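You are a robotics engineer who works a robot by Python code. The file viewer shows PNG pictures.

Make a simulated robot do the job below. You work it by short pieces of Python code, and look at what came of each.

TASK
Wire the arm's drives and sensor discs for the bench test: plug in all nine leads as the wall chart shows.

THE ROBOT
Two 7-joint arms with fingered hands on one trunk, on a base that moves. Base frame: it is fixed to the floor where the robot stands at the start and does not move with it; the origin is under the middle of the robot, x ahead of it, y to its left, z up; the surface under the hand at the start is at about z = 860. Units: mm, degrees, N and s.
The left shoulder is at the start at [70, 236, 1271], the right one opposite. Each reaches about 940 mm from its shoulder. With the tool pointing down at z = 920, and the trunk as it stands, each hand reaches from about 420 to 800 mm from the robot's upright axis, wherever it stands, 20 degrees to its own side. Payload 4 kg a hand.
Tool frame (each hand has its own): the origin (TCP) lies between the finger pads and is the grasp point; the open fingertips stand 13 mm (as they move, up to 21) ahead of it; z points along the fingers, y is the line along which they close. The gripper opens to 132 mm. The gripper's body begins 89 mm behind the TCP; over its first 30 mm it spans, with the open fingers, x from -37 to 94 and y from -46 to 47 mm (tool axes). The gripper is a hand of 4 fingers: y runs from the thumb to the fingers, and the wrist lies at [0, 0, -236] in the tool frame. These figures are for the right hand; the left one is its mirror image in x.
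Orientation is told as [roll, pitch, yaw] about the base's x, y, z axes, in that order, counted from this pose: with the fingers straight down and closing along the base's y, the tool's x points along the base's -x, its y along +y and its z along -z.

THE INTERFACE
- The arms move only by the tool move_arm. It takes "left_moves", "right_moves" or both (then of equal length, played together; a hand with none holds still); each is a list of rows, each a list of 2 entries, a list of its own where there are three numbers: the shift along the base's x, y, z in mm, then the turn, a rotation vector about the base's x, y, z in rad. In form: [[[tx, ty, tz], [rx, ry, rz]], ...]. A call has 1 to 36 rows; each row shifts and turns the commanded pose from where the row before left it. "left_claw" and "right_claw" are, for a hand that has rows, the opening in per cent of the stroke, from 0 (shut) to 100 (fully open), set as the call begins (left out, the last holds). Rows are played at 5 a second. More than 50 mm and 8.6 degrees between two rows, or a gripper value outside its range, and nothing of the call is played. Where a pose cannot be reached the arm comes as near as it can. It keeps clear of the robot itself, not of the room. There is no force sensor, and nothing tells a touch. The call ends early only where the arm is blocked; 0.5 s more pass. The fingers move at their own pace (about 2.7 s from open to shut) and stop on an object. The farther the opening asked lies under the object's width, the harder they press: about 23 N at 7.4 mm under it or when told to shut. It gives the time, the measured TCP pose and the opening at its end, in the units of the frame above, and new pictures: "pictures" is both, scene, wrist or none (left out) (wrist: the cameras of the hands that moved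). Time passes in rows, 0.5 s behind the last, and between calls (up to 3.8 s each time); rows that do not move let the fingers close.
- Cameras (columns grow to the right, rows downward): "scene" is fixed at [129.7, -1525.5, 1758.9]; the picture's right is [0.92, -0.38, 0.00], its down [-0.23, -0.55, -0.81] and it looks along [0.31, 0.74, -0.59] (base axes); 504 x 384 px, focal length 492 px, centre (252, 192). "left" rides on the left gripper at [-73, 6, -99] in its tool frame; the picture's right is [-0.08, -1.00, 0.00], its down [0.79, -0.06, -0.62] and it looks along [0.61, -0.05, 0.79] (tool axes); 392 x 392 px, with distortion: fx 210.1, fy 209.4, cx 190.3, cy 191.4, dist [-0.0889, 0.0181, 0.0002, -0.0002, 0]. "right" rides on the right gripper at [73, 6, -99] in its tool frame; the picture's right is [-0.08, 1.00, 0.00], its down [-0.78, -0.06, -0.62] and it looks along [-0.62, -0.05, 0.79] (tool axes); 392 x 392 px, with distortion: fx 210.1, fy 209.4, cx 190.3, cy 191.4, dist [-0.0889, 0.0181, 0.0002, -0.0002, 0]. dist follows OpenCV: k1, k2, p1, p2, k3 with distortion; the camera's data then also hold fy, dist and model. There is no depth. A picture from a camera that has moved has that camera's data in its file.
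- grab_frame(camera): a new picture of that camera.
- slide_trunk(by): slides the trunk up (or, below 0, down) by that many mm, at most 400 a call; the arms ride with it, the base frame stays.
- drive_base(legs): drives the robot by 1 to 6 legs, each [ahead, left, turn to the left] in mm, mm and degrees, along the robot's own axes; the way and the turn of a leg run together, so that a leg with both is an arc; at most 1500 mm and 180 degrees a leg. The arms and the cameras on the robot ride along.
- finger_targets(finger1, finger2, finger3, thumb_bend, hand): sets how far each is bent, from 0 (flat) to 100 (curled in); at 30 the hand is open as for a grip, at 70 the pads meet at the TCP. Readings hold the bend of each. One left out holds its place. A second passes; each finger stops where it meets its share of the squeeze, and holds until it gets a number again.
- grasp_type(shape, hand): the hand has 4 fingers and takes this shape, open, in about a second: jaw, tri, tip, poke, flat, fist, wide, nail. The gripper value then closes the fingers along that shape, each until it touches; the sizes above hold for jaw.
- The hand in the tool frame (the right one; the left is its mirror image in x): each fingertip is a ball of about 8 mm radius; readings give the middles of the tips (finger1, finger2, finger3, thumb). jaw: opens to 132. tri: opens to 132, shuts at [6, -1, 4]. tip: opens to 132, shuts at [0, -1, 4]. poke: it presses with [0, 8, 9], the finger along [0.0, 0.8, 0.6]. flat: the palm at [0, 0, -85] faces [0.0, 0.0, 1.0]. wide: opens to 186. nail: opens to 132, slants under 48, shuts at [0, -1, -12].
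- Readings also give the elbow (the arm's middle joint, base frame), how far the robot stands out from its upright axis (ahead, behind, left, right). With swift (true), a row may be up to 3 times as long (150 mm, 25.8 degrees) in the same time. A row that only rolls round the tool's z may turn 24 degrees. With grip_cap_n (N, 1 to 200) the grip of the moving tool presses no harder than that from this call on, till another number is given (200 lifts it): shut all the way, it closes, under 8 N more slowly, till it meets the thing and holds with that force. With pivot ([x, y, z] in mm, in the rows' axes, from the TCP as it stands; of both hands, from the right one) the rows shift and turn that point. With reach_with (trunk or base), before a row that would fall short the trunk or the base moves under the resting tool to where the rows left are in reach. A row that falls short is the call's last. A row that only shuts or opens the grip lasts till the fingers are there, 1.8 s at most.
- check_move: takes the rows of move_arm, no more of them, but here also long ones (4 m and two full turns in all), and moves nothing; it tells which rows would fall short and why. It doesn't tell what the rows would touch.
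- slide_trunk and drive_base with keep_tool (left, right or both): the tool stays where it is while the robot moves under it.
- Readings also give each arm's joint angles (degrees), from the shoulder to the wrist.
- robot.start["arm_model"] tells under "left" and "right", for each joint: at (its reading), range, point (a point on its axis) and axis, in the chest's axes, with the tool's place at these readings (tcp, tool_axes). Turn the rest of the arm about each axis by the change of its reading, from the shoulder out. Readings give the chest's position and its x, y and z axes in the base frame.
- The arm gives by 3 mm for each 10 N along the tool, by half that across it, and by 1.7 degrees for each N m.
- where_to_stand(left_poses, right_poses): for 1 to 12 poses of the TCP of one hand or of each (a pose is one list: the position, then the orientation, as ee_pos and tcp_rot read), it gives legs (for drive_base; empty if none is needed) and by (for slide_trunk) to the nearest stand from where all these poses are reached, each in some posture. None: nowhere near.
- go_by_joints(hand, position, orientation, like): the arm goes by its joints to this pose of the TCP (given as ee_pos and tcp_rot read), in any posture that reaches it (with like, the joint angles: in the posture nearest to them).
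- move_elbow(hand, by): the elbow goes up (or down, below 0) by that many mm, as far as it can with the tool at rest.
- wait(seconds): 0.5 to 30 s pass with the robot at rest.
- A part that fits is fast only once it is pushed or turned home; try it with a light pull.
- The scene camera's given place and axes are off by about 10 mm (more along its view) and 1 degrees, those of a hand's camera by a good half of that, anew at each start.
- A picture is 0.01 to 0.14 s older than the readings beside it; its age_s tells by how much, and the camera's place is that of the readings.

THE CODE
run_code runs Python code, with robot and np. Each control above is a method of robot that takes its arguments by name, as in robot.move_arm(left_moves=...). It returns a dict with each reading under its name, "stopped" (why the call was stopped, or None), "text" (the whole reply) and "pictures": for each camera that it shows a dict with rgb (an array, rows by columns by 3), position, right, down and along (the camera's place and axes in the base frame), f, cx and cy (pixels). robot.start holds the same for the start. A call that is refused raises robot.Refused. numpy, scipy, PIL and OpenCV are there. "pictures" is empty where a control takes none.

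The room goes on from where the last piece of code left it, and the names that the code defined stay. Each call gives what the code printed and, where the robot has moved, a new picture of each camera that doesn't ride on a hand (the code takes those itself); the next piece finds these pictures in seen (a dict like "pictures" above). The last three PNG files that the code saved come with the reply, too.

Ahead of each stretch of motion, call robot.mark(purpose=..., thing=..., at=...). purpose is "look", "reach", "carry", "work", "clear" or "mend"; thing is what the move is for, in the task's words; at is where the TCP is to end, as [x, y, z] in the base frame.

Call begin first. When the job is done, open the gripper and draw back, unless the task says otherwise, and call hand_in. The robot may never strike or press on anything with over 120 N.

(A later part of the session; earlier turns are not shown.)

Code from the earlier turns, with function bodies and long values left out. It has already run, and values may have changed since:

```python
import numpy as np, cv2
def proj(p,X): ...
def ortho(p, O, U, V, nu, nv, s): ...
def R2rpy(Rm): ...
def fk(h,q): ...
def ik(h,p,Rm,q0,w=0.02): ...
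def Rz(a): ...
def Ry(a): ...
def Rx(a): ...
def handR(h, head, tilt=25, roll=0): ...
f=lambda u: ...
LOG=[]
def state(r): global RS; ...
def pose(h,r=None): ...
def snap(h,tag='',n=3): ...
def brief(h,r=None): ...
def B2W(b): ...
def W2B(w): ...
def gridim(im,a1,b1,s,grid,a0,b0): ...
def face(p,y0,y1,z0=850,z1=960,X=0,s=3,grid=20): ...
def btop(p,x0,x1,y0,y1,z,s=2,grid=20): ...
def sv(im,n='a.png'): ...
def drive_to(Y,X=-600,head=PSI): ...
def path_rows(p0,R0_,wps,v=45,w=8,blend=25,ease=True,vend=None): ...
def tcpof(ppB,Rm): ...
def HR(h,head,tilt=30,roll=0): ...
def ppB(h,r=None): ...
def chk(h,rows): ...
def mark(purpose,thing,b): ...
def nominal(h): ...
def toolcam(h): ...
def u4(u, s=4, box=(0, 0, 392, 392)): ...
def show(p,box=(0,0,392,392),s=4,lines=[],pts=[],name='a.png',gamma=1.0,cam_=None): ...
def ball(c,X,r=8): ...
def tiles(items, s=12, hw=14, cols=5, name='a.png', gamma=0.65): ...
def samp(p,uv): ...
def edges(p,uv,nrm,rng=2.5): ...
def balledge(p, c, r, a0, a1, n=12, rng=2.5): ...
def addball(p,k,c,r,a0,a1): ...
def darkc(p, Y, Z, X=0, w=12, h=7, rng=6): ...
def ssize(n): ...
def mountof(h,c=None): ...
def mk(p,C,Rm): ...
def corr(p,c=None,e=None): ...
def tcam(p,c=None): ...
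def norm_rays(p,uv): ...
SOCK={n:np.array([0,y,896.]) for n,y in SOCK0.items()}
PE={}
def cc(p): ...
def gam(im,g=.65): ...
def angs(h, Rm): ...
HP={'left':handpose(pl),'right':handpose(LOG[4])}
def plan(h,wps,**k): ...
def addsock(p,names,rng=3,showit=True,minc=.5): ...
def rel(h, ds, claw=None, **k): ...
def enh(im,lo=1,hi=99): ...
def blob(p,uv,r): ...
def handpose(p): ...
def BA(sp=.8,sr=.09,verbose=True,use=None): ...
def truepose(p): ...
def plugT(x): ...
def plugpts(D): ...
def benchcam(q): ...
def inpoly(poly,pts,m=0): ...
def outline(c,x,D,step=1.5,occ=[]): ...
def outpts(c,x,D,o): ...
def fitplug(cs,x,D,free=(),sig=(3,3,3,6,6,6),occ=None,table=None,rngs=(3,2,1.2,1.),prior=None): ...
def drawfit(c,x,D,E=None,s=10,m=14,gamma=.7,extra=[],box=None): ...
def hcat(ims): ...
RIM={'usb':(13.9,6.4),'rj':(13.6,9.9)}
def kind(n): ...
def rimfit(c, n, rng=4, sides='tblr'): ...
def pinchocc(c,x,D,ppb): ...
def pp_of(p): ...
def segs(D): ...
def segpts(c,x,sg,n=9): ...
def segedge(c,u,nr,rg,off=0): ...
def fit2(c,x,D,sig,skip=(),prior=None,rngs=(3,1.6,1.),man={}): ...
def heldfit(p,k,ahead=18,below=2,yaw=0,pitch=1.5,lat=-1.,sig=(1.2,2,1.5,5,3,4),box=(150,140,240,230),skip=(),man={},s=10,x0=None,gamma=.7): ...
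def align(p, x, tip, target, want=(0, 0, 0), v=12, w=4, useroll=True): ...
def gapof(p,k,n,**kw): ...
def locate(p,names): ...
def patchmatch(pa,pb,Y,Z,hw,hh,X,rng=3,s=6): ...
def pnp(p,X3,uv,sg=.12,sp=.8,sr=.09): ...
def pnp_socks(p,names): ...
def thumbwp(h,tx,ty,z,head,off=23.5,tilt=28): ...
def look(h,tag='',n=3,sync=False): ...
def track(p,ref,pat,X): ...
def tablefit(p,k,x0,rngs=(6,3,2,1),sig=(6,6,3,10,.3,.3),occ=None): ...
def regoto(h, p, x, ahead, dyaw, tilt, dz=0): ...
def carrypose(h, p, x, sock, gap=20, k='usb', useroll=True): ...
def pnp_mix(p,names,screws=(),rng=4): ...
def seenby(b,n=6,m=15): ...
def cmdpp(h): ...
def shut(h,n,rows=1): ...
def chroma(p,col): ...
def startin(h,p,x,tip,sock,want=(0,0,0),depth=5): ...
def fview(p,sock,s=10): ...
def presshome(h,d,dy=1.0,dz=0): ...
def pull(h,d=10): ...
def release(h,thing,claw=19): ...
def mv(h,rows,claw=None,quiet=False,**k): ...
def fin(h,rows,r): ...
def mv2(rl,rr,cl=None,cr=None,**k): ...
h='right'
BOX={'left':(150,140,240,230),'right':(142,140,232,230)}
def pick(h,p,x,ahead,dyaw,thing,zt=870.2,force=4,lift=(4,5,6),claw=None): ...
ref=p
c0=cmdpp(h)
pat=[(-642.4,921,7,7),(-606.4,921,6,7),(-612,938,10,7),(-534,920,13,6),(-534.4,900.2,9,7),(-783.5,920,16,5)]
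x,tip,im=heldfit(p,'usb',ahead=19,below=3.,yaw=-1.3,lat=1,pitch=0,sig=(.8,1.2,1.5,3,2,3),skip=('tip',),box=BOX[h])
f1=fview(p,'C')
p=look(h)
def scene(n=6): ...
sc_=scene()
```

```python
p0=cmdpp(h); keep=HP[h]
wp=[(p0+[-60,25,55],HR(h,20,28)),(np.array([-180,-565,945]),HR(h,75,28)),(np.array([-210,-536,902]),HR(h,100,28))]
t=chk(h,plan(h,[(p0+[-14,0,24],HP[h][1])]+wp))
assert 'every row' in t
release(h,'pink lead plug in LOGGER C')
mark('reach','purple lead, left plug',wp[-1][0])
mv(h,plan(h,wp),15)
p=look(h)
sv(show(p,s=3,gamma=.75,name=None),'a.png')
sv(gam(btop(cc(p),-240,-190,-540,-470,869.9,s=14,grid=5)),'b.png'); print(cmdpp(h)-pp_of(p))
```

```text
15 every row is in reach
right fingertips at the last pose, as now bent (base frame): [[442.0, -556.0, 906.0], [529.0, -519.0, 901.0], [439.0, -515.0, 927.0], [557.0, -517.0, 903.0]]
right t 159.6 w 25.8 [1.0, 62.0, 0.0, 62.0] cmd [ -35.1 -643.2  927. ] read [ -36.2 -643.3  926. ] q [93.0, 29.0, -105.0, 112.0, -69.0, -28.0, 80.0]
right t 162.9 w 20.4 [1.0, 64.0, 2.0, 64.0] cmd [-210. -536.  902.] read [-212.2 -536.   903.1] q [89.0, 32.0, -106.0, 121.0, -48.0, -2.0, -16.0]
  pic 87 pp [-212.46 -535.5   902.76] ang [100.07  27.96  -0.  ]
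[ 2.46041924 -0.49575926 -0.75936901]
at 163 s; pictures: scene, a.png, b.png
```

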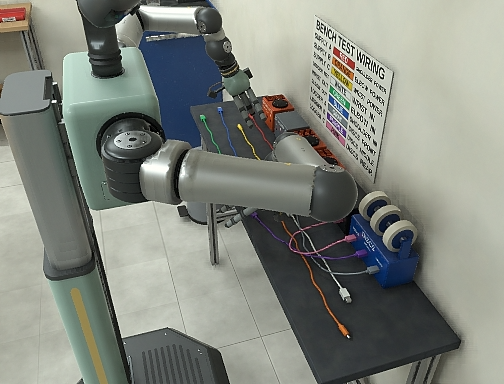

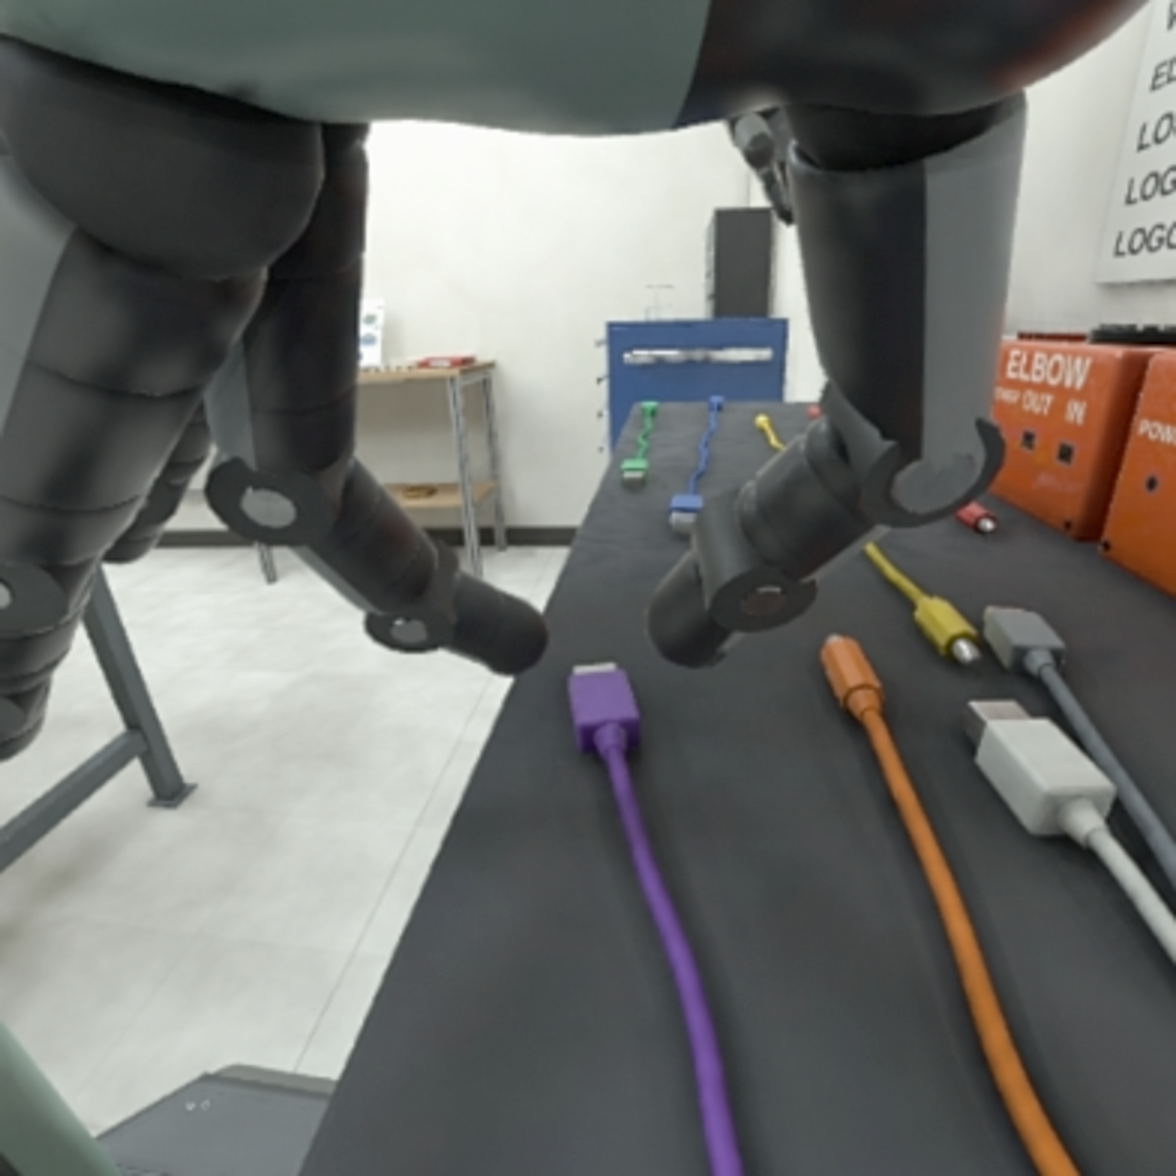

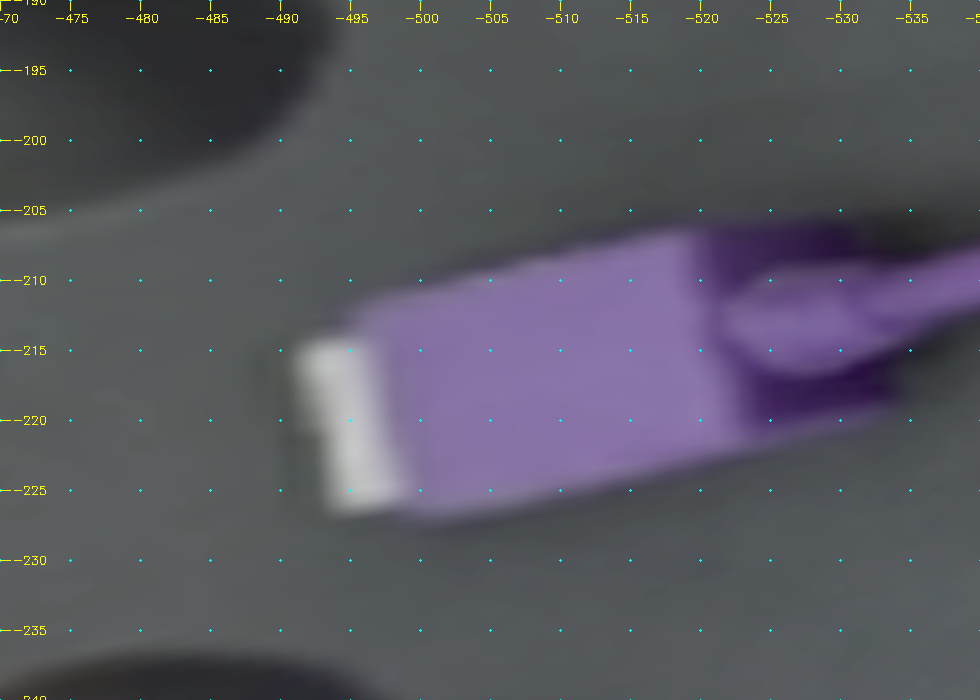

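```python
pnp_mix(p,['WR_P','EL_IN','EL_OUT'],[])
sv(np.vstack([gam(btop(cc(p),-240,-190,-540,-470,869.9,s=14,grid=5)),gam(btop(cc(p),-120,-70,-565,-495,872.9,s=14,grid=5))]),'b.png'); print(cmdpp(h)-pp_of(p))
```

```text
pnp {'WR_P': [-0.1, 0.22], 'EL_IN': [0.04, -0.07], 'EL_OUT': [0.02, -0.21]} sd [0.62 0.66 0.43] pp [-211.76 -535.91  902.93]
[ 1.76058289 -0.09217778 -0.92564874]
at 163 s; pictures: b.png
```

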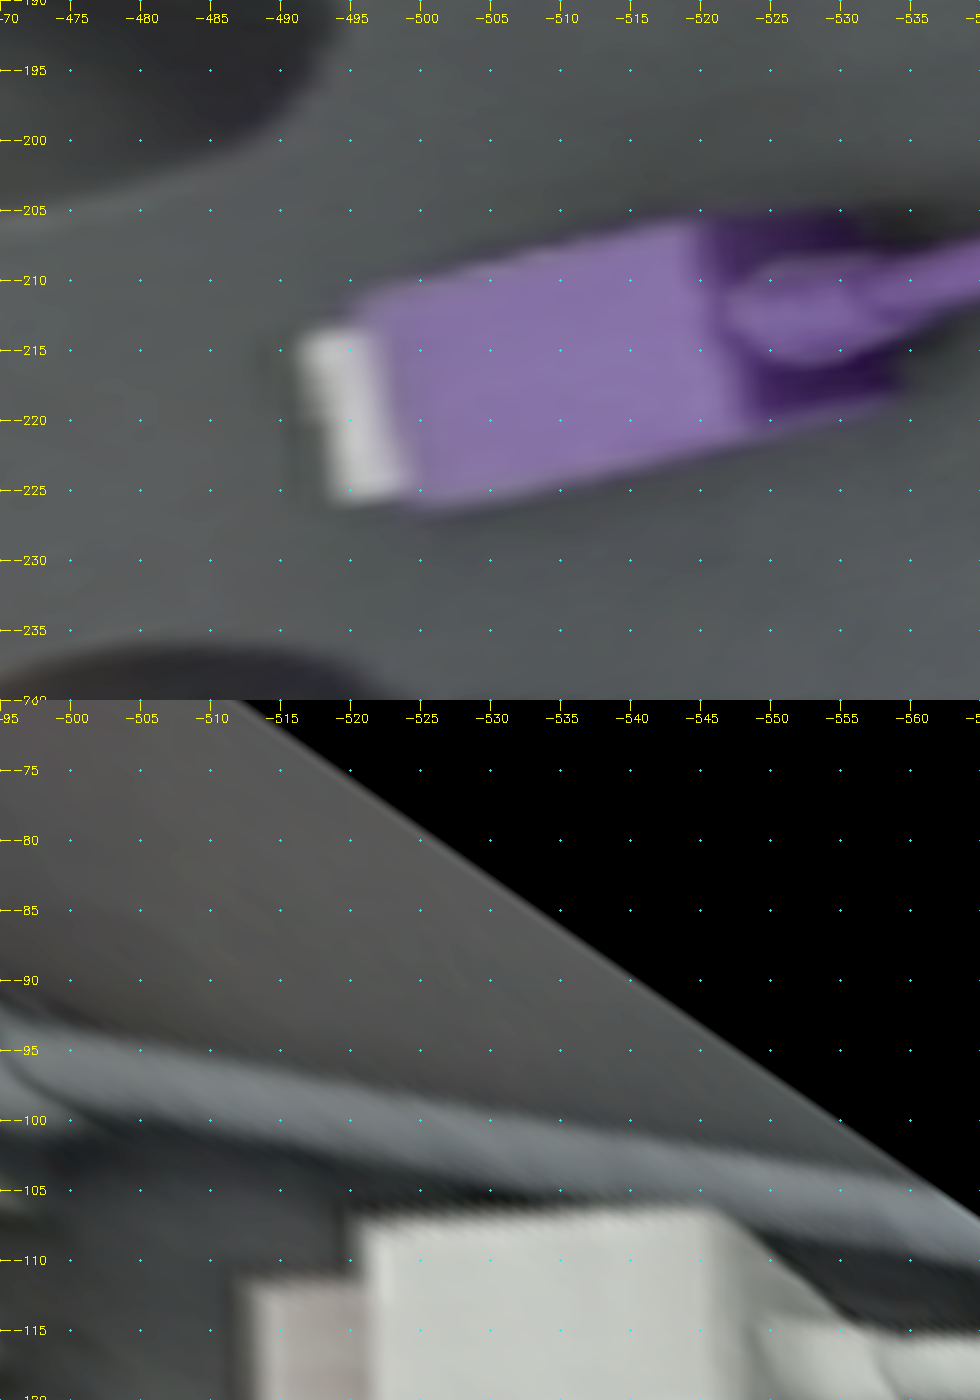

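```python
g,R2=pick(h,p,[-218.6,-497.2,865.2,102.5,0,0],19,0,'purple lead, left plug',zt=870.0,force=3.5)
mark('carry','purple plug, onto the white plug for a deeper grip',[-114,-533,882])
rel(h,[(0,0,3),(0,0,4),(0,0,5)])
p=look(h); x,tip,im=heldfit(p,'usb',ahead=19,below=6,yaw=0,lat=1,pitch=0,skip=('fr',),box=BOX[h]); sv(im,'a.png')
```

```text
regrip shift [-1.8 20.4  0. ]
right t 164.2 w 20.1 [1.0, 64.0, 2.0, 64.0] cmd [-211.8 -515.6  869.1] read [-213.  -514.8  871. ] q [86.0, 28.0, -109.0, 116.0, -45.0, -4.0, -20.0]
right t 165.5 w 12.7 [10.0, 67.0, 7.0, 65.0] cmd [-211.8 -515.6  869.1] read [-212.7 -514.9  871.1] q [86.0, 28.0, -109.0, 116.0, -45.0, -4.0, -21.0]
right t 166.6 w 12.1 [13.0, 67.0, 8.0, 66.0] cmd [-211.8 -515.6  881.1] read [-212.7 -515.7  881.6] q [86.0, 28.0, -108.0, 116.0, -46.0, -3.0, -19.0]
  pic 88 pp [-212.95 -515.53  880.6 ] ang [102.27  28.26  -0.  ]
 plug [-217.9  -494.51  873.43  101.44    1.38   -1.23] sd [0.23 1.03 0.49 0.52 0.54 1.39] | from pp [21.59  0.37 -7.17] tip [-219.62 -485.98  873.64]
   {'sideL': 0.12, 'botL': -0.18, 'topL': 0.19, 'tipL': -0.12, 'sideR': 0.1, 'botR': 0.19, 'topR': 0.15, 'tipR': 0.09}
at 167 s; pictures: scene, a.png
```

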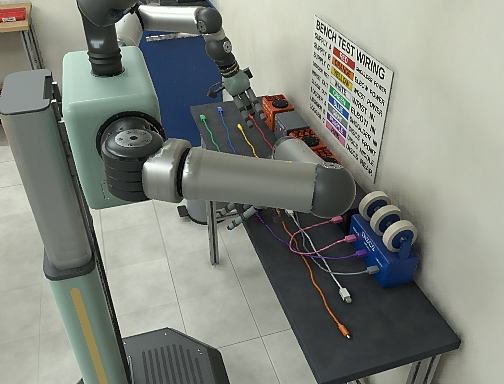

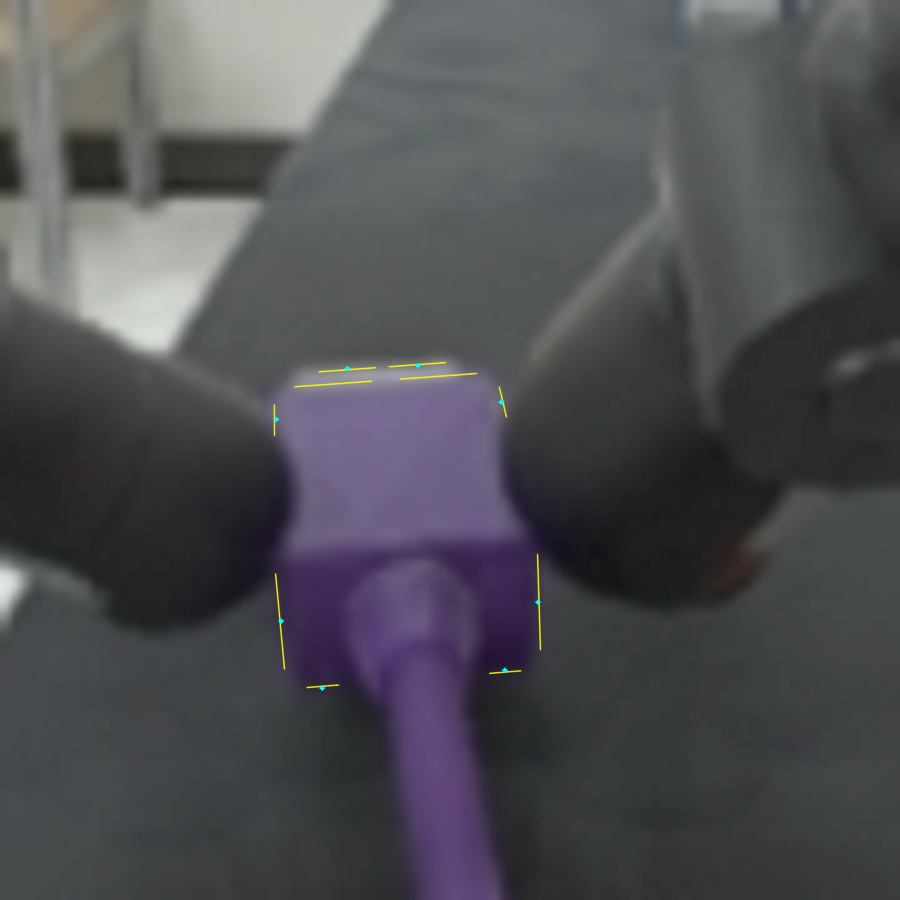

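```python
Rn=HR(h,92,28)
mv(h,plan(h,[(np.array([-195,-519,891]),HR(h,100,28)),(np.array([-112.5,-534,891]),Rn)],v=22,blend=6))
p=look(h); x,tip,im=heldfit(p,'usb',ahead=19.5,below=6,yaw=0,lat=1,pitch=0,skip=('fr',),box=BOX[h]); sv(im,'a.png')
sv(gam(btop(cc(p),-135,-90,-570,-495,872.9,s=14,grid=5)),'b.png')
```

```text
right t 168.3 w 12.1 [14.0, 67.0, 10.0, 66.0] cmd [-112.5 -534.   891. ] read [-113.5 -535.1  892.2] q [88.0, 29.0, -106.0, 104.0, -48.0, 2.0, -19.0]
  pic 89 pp [-113.87 -534.74  890.72] ang [91.87 27.76 -0.23]
 plug [-115.1  -514.77  884.36   91.05    0.93   -1.68] sd [0.12 0.7  0.34 0.39 0.37 0.86] | from pp [20.01  0.58 -6.35] tip [-115.26 -506.07  884.5 ]
   {'sideL': 0.02, 'botL': 0.02, 'topL': 0.05, 'tipL': 0.09, 'sideR': 0.03, 'botR': -0.02, 'topR': 0.04, 'tipR': -0.11}
at 168 s; pictures: scene, a.png, b.png
```

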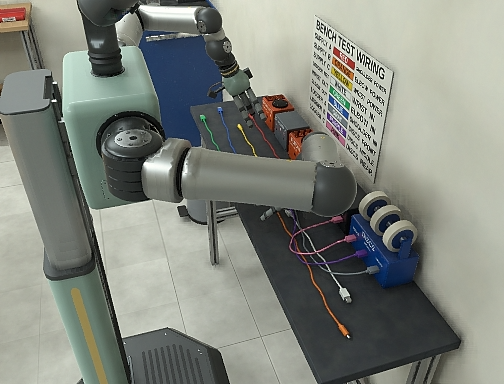

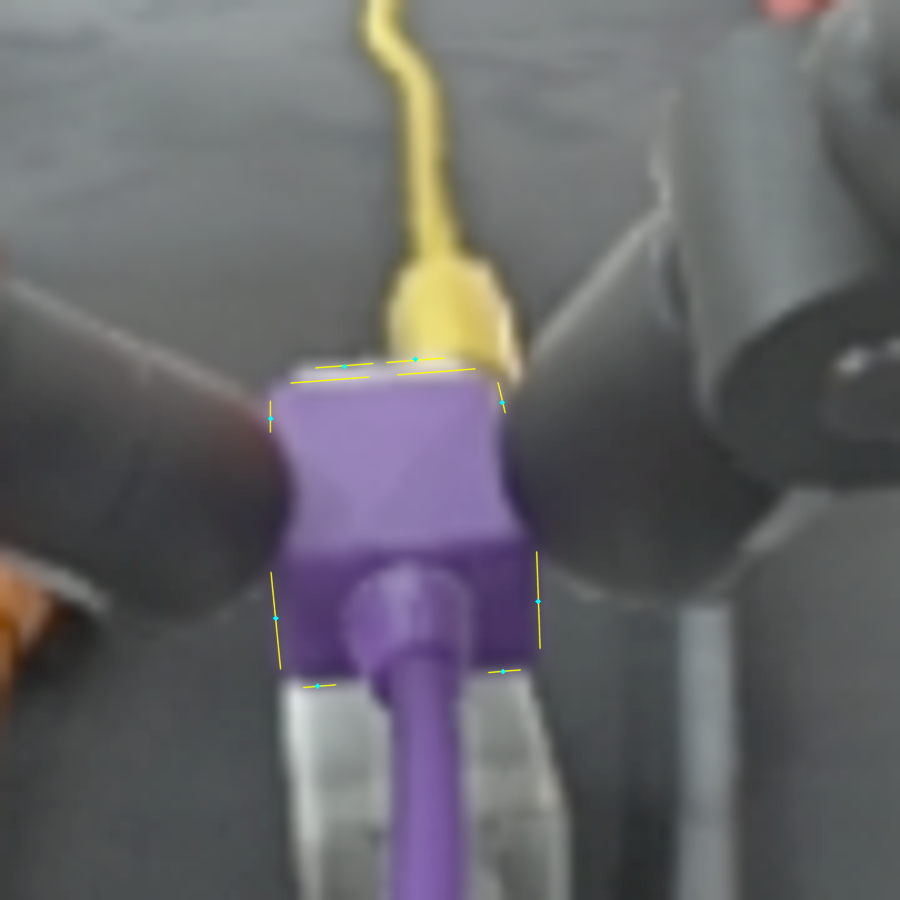

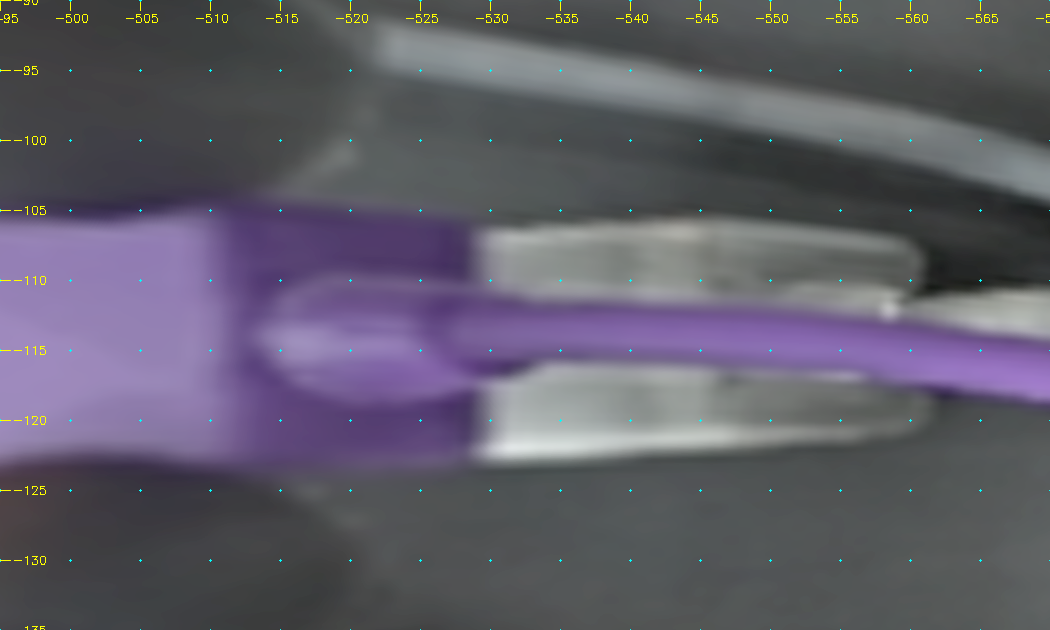

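```python
rel(h,[(.3,0,-5),(0,0,-2.5),(0,0,-2.4),(0,0,-2.4),(0,0,-2)])
pa=look(h); xa,tip,ima=heldfit(pa,'usb',ahead=19.5,below=3,yaw=0,lat=1,pitch=0,skip=('fr',),box=BOX[h])
assert pp_of(pa)[2]-xa[2]<4
rel(h,[(0,0,0),(0,0,0)],0,grip_cap_n=25)
mark('carry','purple lead plug to LOGGER B',SOCK['B']+[-50,0,3])
rel(h,[(0,0,8),(-1,-2,9),(-2,-4,9)])
r=state(robot.finger_targets(hand=h,finger1=0,finger3=0)); print(r[h+'_bend'],r[h+'_fingertips'])
p=look(h); x,tip,im=heldfit(p,'usb',ahead=20,below=2.8,yaw=-1,lat=1,pitch=0,skip=('fr',),sig=(.7,1.2,1.5,3,2,3),box=BOX[h]); sv(hcat([ima,im]),'a.png')
g,R2=carrypose(h,p,x,'B',gap=20); print(g,angs(h,R2))
rows=plan(h,[(np.array([-120,-560,915]),HR(h,65,28)),(np.array([-105,-595,915]),HR(h,20,28)),(g+[-18,0,4],R2),(g,R2)],v=28,w=7.5); chk(h,rows)
```

```text
right t 169.9 w 12.0 [14.0, 68.0, 10.0, 66.0] cmd [-112.2 -534.   876.7] read [-113.  -534.2  877. ] q [86.0, 29.0, -106.0, 103.0, -47.0, 2.0, -20.0]
  pic 90 pp [-113.18 -535.26  876.76] ang [91.87 27.92  0.25]
 plug [-114.85 -515.87  874.02   92.09    1.15    0.87] sd [0.21 0.88 0.43 0.62 0.64 1.09] | from pp [19.43  1.03 -2.74] tip [-115.17 -507.18  874.19]
   {'sideL': -0.24, 'botL': -0.03, 'topL': 0.25, 'tipL': -0.19, 'sideR': -0.28, 'botR': 0.05, 'topR': 0.34, 'tipR': -0.08}
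right t 170.8 w 10.7 [23.0, 69.0, 14.0, 66.0] cmd [-112.2 -534.   876.7] read [-113.  -534.1  876.8] q [86.0, 29.0, -106.0, 103.0, -47.0, 2.0, -20.0]
right t 171.8 w 10.7 [26.0, 69.0, 20.0, 66.0] cmd [-115.2 -540.   902.7] read [-117.9 -541.6  904.6] q [90.0, 31.0, -106.0, 106.0, -48.0, 4.0, -17.0]
[0.0, 69.0, 2.0, 66.0] [[23.0, 102.3, -12.0], [-0.2, 10.6, 4.0], [-23.4, 100.6, -9.0], [-0.2, -13.8, 3.7]]
  pic 91 pp [-117.31 -541.05  903.62] ang [91.88 27.88  0.26]
 plug [-120.61 -520.87  901.49   93.25   -3.42   22.56] sd [0.24 0.68 0.42 0.72 0.79 1.46] | from pp [20.28  2.64 -2.14] tip [-121.1  -512.19  900.97]
   {'sideL': -0.27, 'botL': -0.06, 'topL': 0.15, 'sideR': -0.6, 'botR': 0.25, 'topR': 0.42, 'tipR': -0.12}
[ -51.10753171 -607.99465678  901.88486246] [ -1.46532113  31.85686575 -22.21039883]
16 every row is in reach
right fingertips at the last pose, as now bent (base frame): [[678.0, -503.0, 864.0], [696.0, -591.0, 898.0], [718.0, -500.0, 886.0], [694.0, -614.0, 908.0]]
at 173 s; pictures: scene, a.png
```

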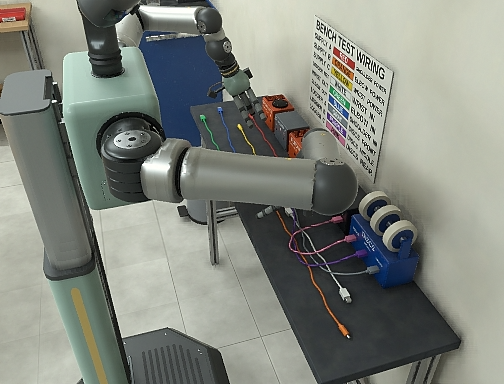

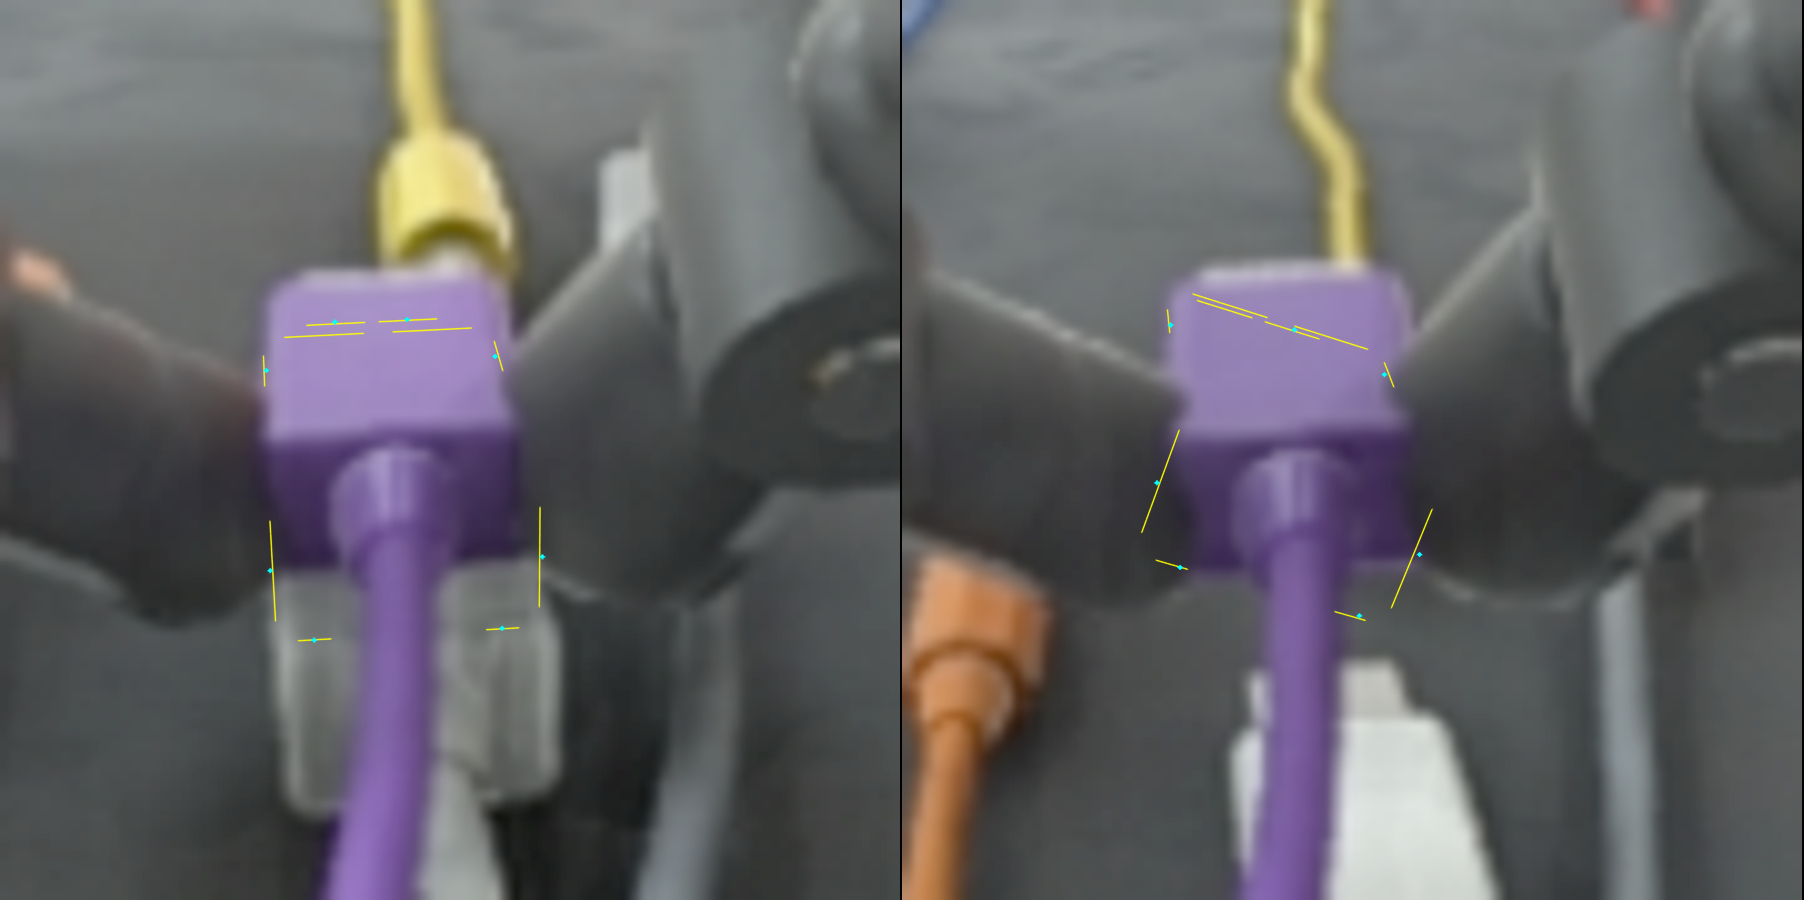

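```python
x,tip,im=heldfit(p,'usb',ahead=20.5,below=-.6,yaw=0,lat=1.3,pitch=0,skip=('fr',),sig=(.7,1.2,1.5,3,2,3),box=BOX[h])
sv(hcat([im,show(chroma(p,[110,70,160]),BOX[h],10,name=None)]),'a.png')
# finger outline in the plane x=0 of the tool
tp,Rt=truepose(p); c=cc(p)
im=ortho(c,tp+Rt@[0,80,-70],-Rt[:,1],Rt[:,2],160,95,9); sv(gridim(gam(im,.55),80,70,9,10,-80,-25),'b.png')
```

```text
plug [-118.48 -520.57  905.     93.29    1.18    0.41] sd [0.12 0.61 0.26 0.47 0.32 0.87] | from pp [20.5   0.5   1.38] tip [-118.98 -511.89  905.18]
   {'sideL': 0.01, 'botL': 0.03, 'topL': -0.0, 'tipL': 0.05, 'botR': -0.04, 'topR': -0.0, 'tipR': -0.06}
at 173 s; pictures: a.png, b.png
```

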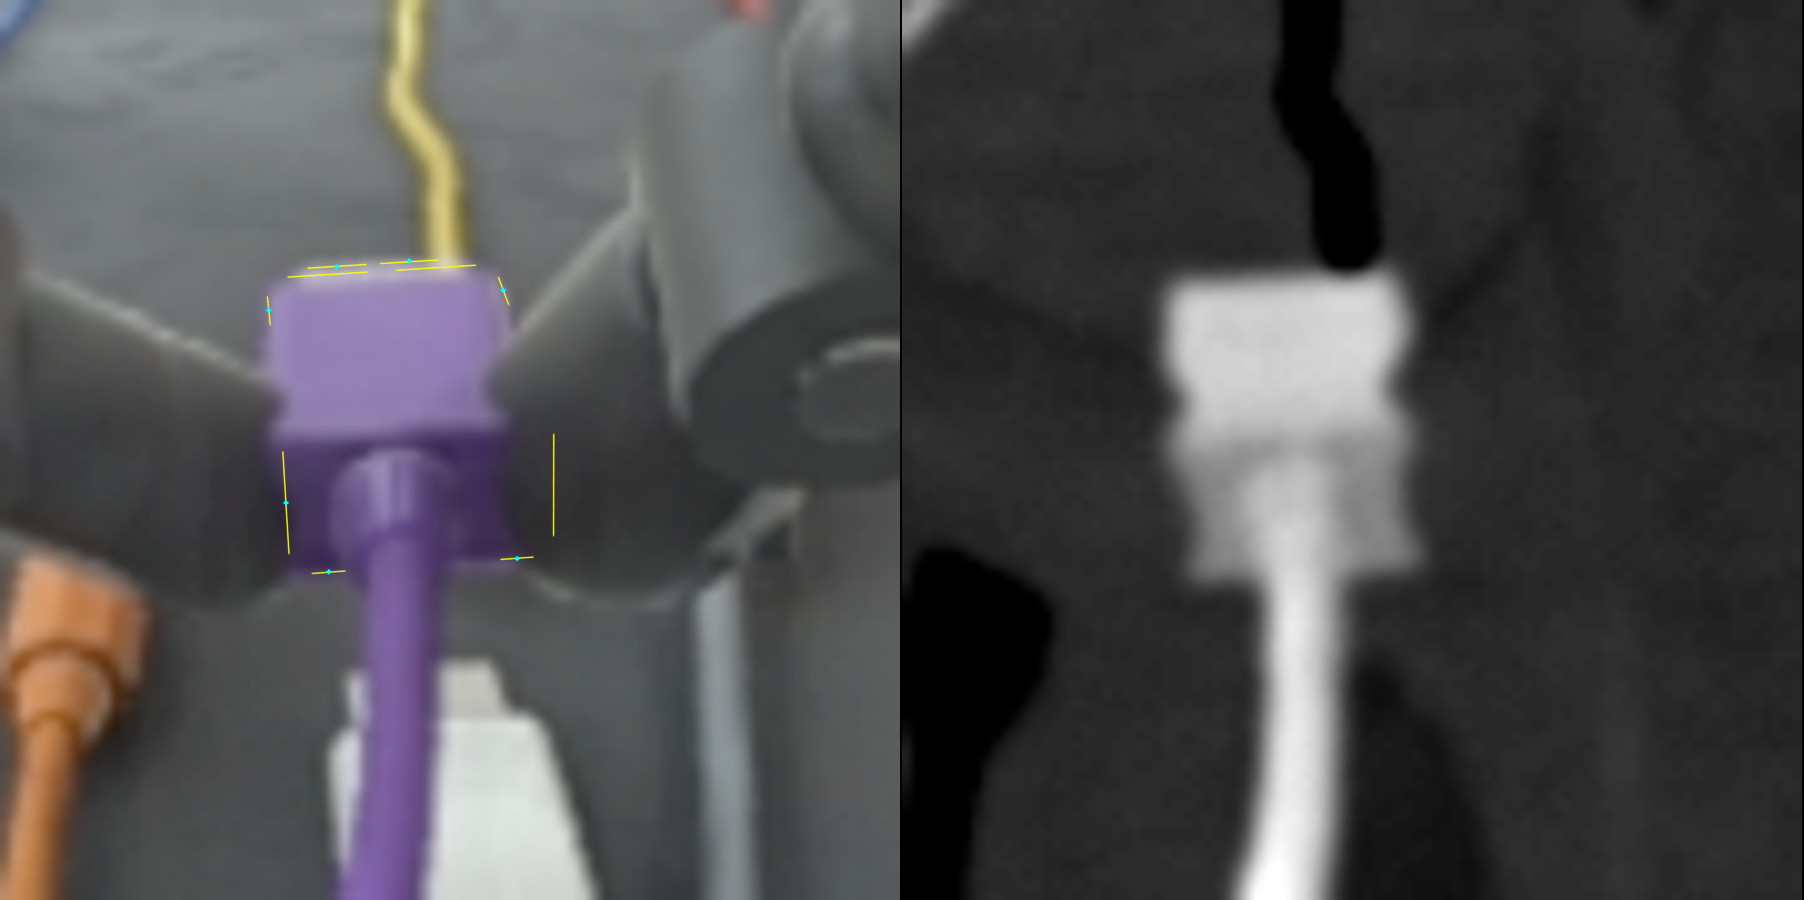

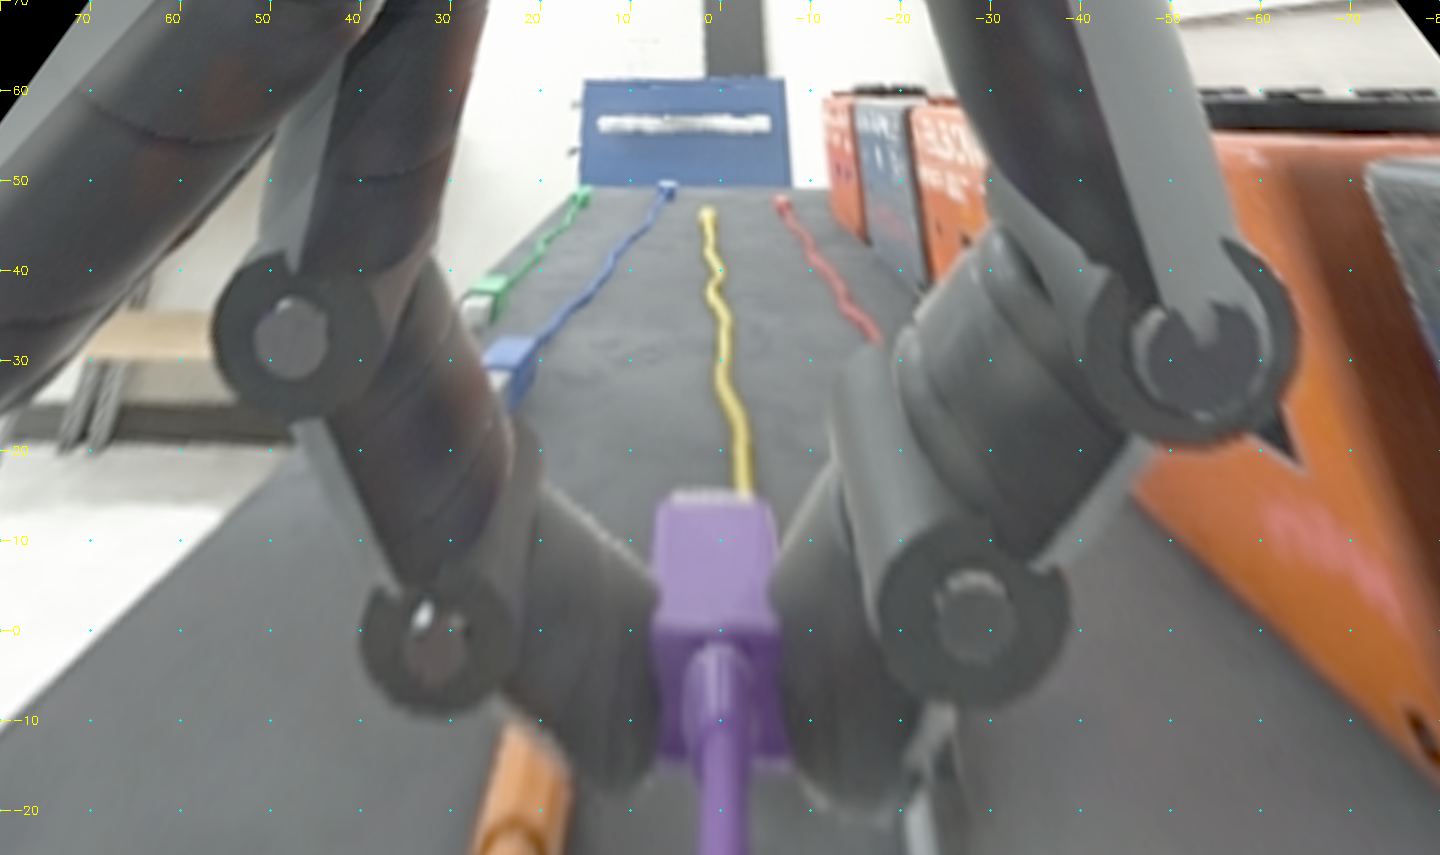

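```python
man={'sideL':(272,470),'sideR':(521,535)}
x,tip,im=heldfit(p,'usb',ahead=20.5,below=-1.2,yaw=0,lat=1.3,pitch=0,skip=('fr',),sig=(.7,1.2,1.5,3,2,3),box=BOX[h],man=man)
g,R2=carrypose(h,p,x,'B',gap=20); print(g,angs(h,R2))
rows=plan(h,[(np.array([-122,-560,918]),HR(h,65,28)),(np.array([-108,-595,918]),HR(h,20,28)),(g+[-18,0,8],R2),(g,R2)],v=28,w=7.5)
assert abs(angs(h,R2)[2])<5 and 'every row' in chk(h,rows)
mv(h,rows)
p=look(h); pnp_mix(p,['B','A','NET','WR_IN'],['scL','scD'])
x,tip,im=heldfit(p,'usb',ahead=20.5,below=-1.2,yaw=0,lat=1.3,pitch=0,sig=(.8,1.2,1.5,3,2,3),box=BOX[h],man=man); sv(im,'b.png'); sv(show(p,s=3,gamma=.75,name=None),'a.png')
```

```text
plug [-118.17 -519.41  904.56   90.18    1.45   -1.06] sd [0.15 0.86 0.36 1.14 0.39 1.  ] | from pp [21.65  0.16  0.94] tip [-118.2  -510.71  904.78]
   {'sideL': 0.6, 'botL': -0.0, 'topL': -0.01, 'tipL': 0.05, 'sideR': 1.56, 'botR': -0.01, 'topR': -0.04, 'tipR': -0.05}
[ -52.33459302 -607.1529497   899.8032668 ] [ 1.69272877 26.46281122  1.35699813]
15 every row is in reach
right fingertips at the last pose, as now bent (base frame): [[671.0, -496.0, 907.0], [695.0, -589.0, 900.0], [713.0, -500.0, 925.0], [693.0, -614.0, 901.0]]
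right t 176.3 w 106.3 [0.0, 69.0, 2.0, 66.0] cmd [ -52.3 -607.2  899.8] read [ -53.7 -607.1  900.9] q [92.0, 21.0, -107.0, 110.0, -71.0, -30.0, 86.0]
  pic 92 pp [ -53.93 -607.2   900.04] ang [ 1.7  26.27  1.25]
  pnp {'scL': [0.8, -0.38], 'scD': [-0.76, 0.49]} sd [0.75 0.51 0.5 ] pp [ -54.71 -606.96  901.23]
 plug [ -33.73 -605.89  901.47    0.63    1.96    0.1 ] sd [0.82 0.23 0.38 1.3  0.41 1.1 ] | from pp [21.    0.46  0.24] tip [ -25.03 -605.79  901.77]
   {'sideL': 0.69, 'botL': -0.0, 'topL': -0.26, 'tipL': -0.1, 'frL': 0.61, 'sideR': 1.6, 'botR': 0.03, 'topR': -0.34, 'tipR': -0.01, 'frR': 0.78}
at 176 s; pictures: scene, b.png, a.png
```

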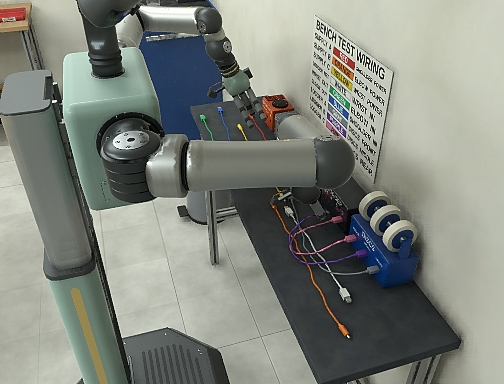

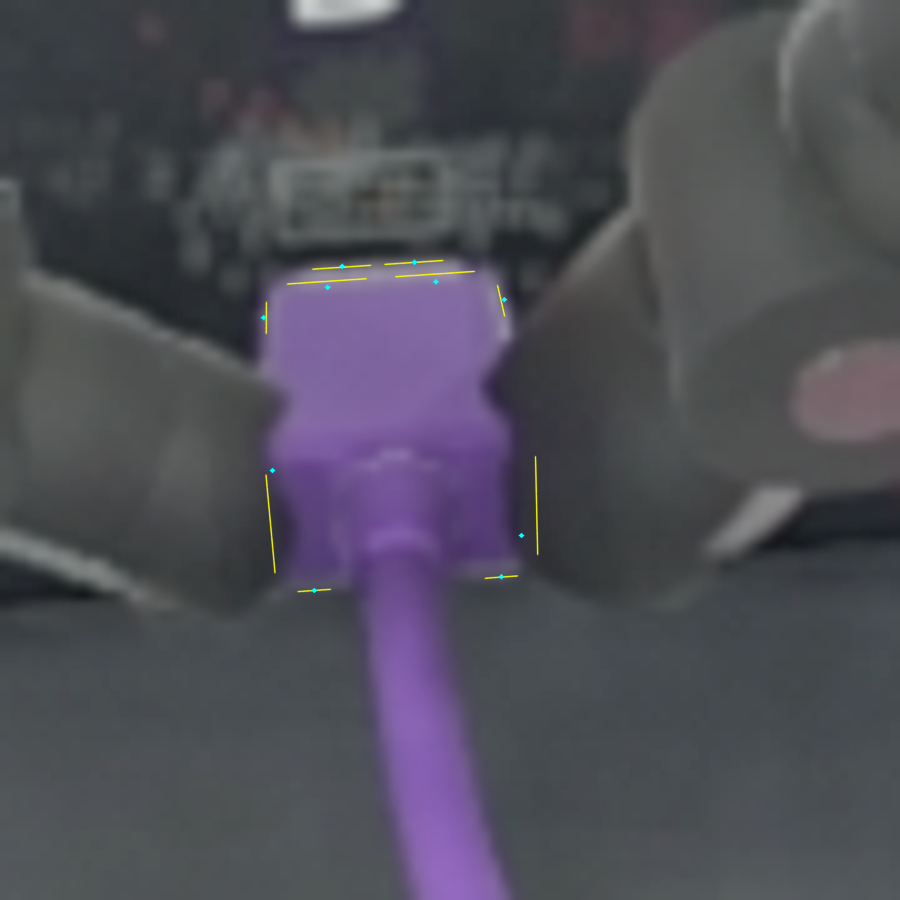

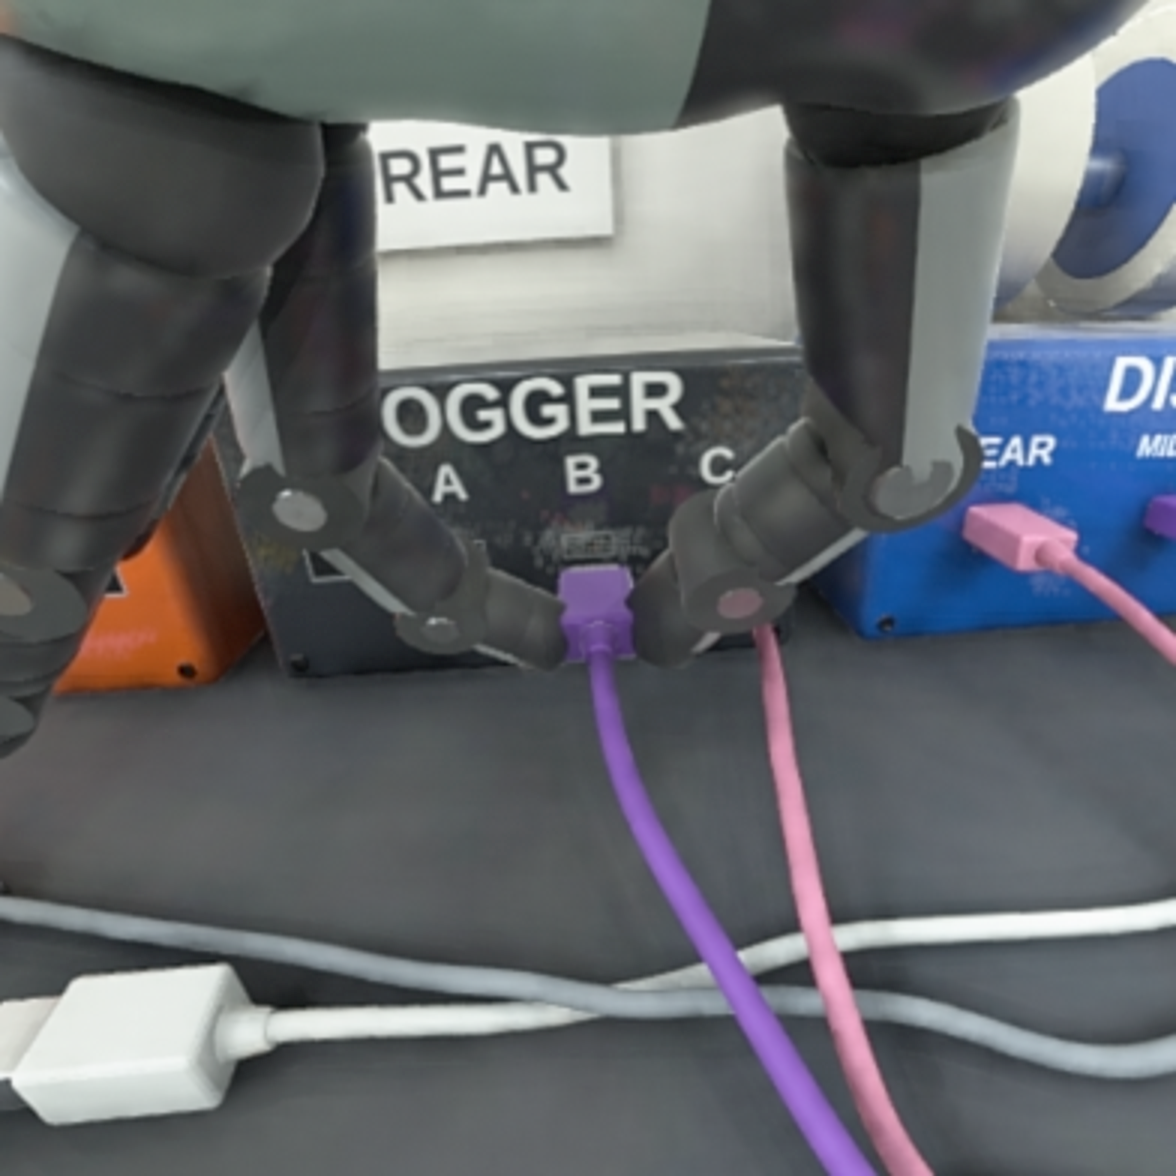

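```python
PE.pop(p['i'],None)
patB=[(-606.4,921,6,7),(-600,938,9,8),(-620,938,12,8),(-696.8,868,4.5,4.5),(-641,921,5,7)]
track(p,LOG[82],patB,-1.95)
man={'sideL':(269,470),'sideR':(526,535),'botL':(314,580),'botR':(500,567)}
x,tip,im=heldfit(p,'usb',ahead=20.5,below=-1.2,yaw=0,lat=1.3,pitch=0,sig=(.8,1.2,1.5,3,2,3),box=BOX[h],man=man)
c=benchcam(cc(p)); X,Y,Z=SOCK['B']; w,hh=RIM['usb']; rim=proj(c,[[X,Y+a*w/2,Z+b*hh/2] for a,b in ((1,1),(1,-1),(-1,-1),(-1,1),(1,1))])
sv(hcat([im,show(p,(165,195,215,230),18,lines=[rim],name=None,gamma=.7)]),'b.png')
```

```text
tracked 4 rms 0.04 pp [ -53.56 -608.33  901.03]
 plug [ -32.92 -607.32  901.69    0.28    0.63    0.12] sd [0.68 0.16 0.31 1.05 0.36 1.02] | from pp [20.66  0.4   0.66] tip [ -24.22 -607.28  901.79]
   {'sideL': 0.59, 'botL': -0.06, 'topL': -0.12, 'tipL': 0.06, 'frL': -0.72, 'sideR': 1.04, 'botR': -0.04, 'topR': -0.15, 'tipR': 0.12, 'frR': -0.79}
at 176 s; pictures: b.png
```

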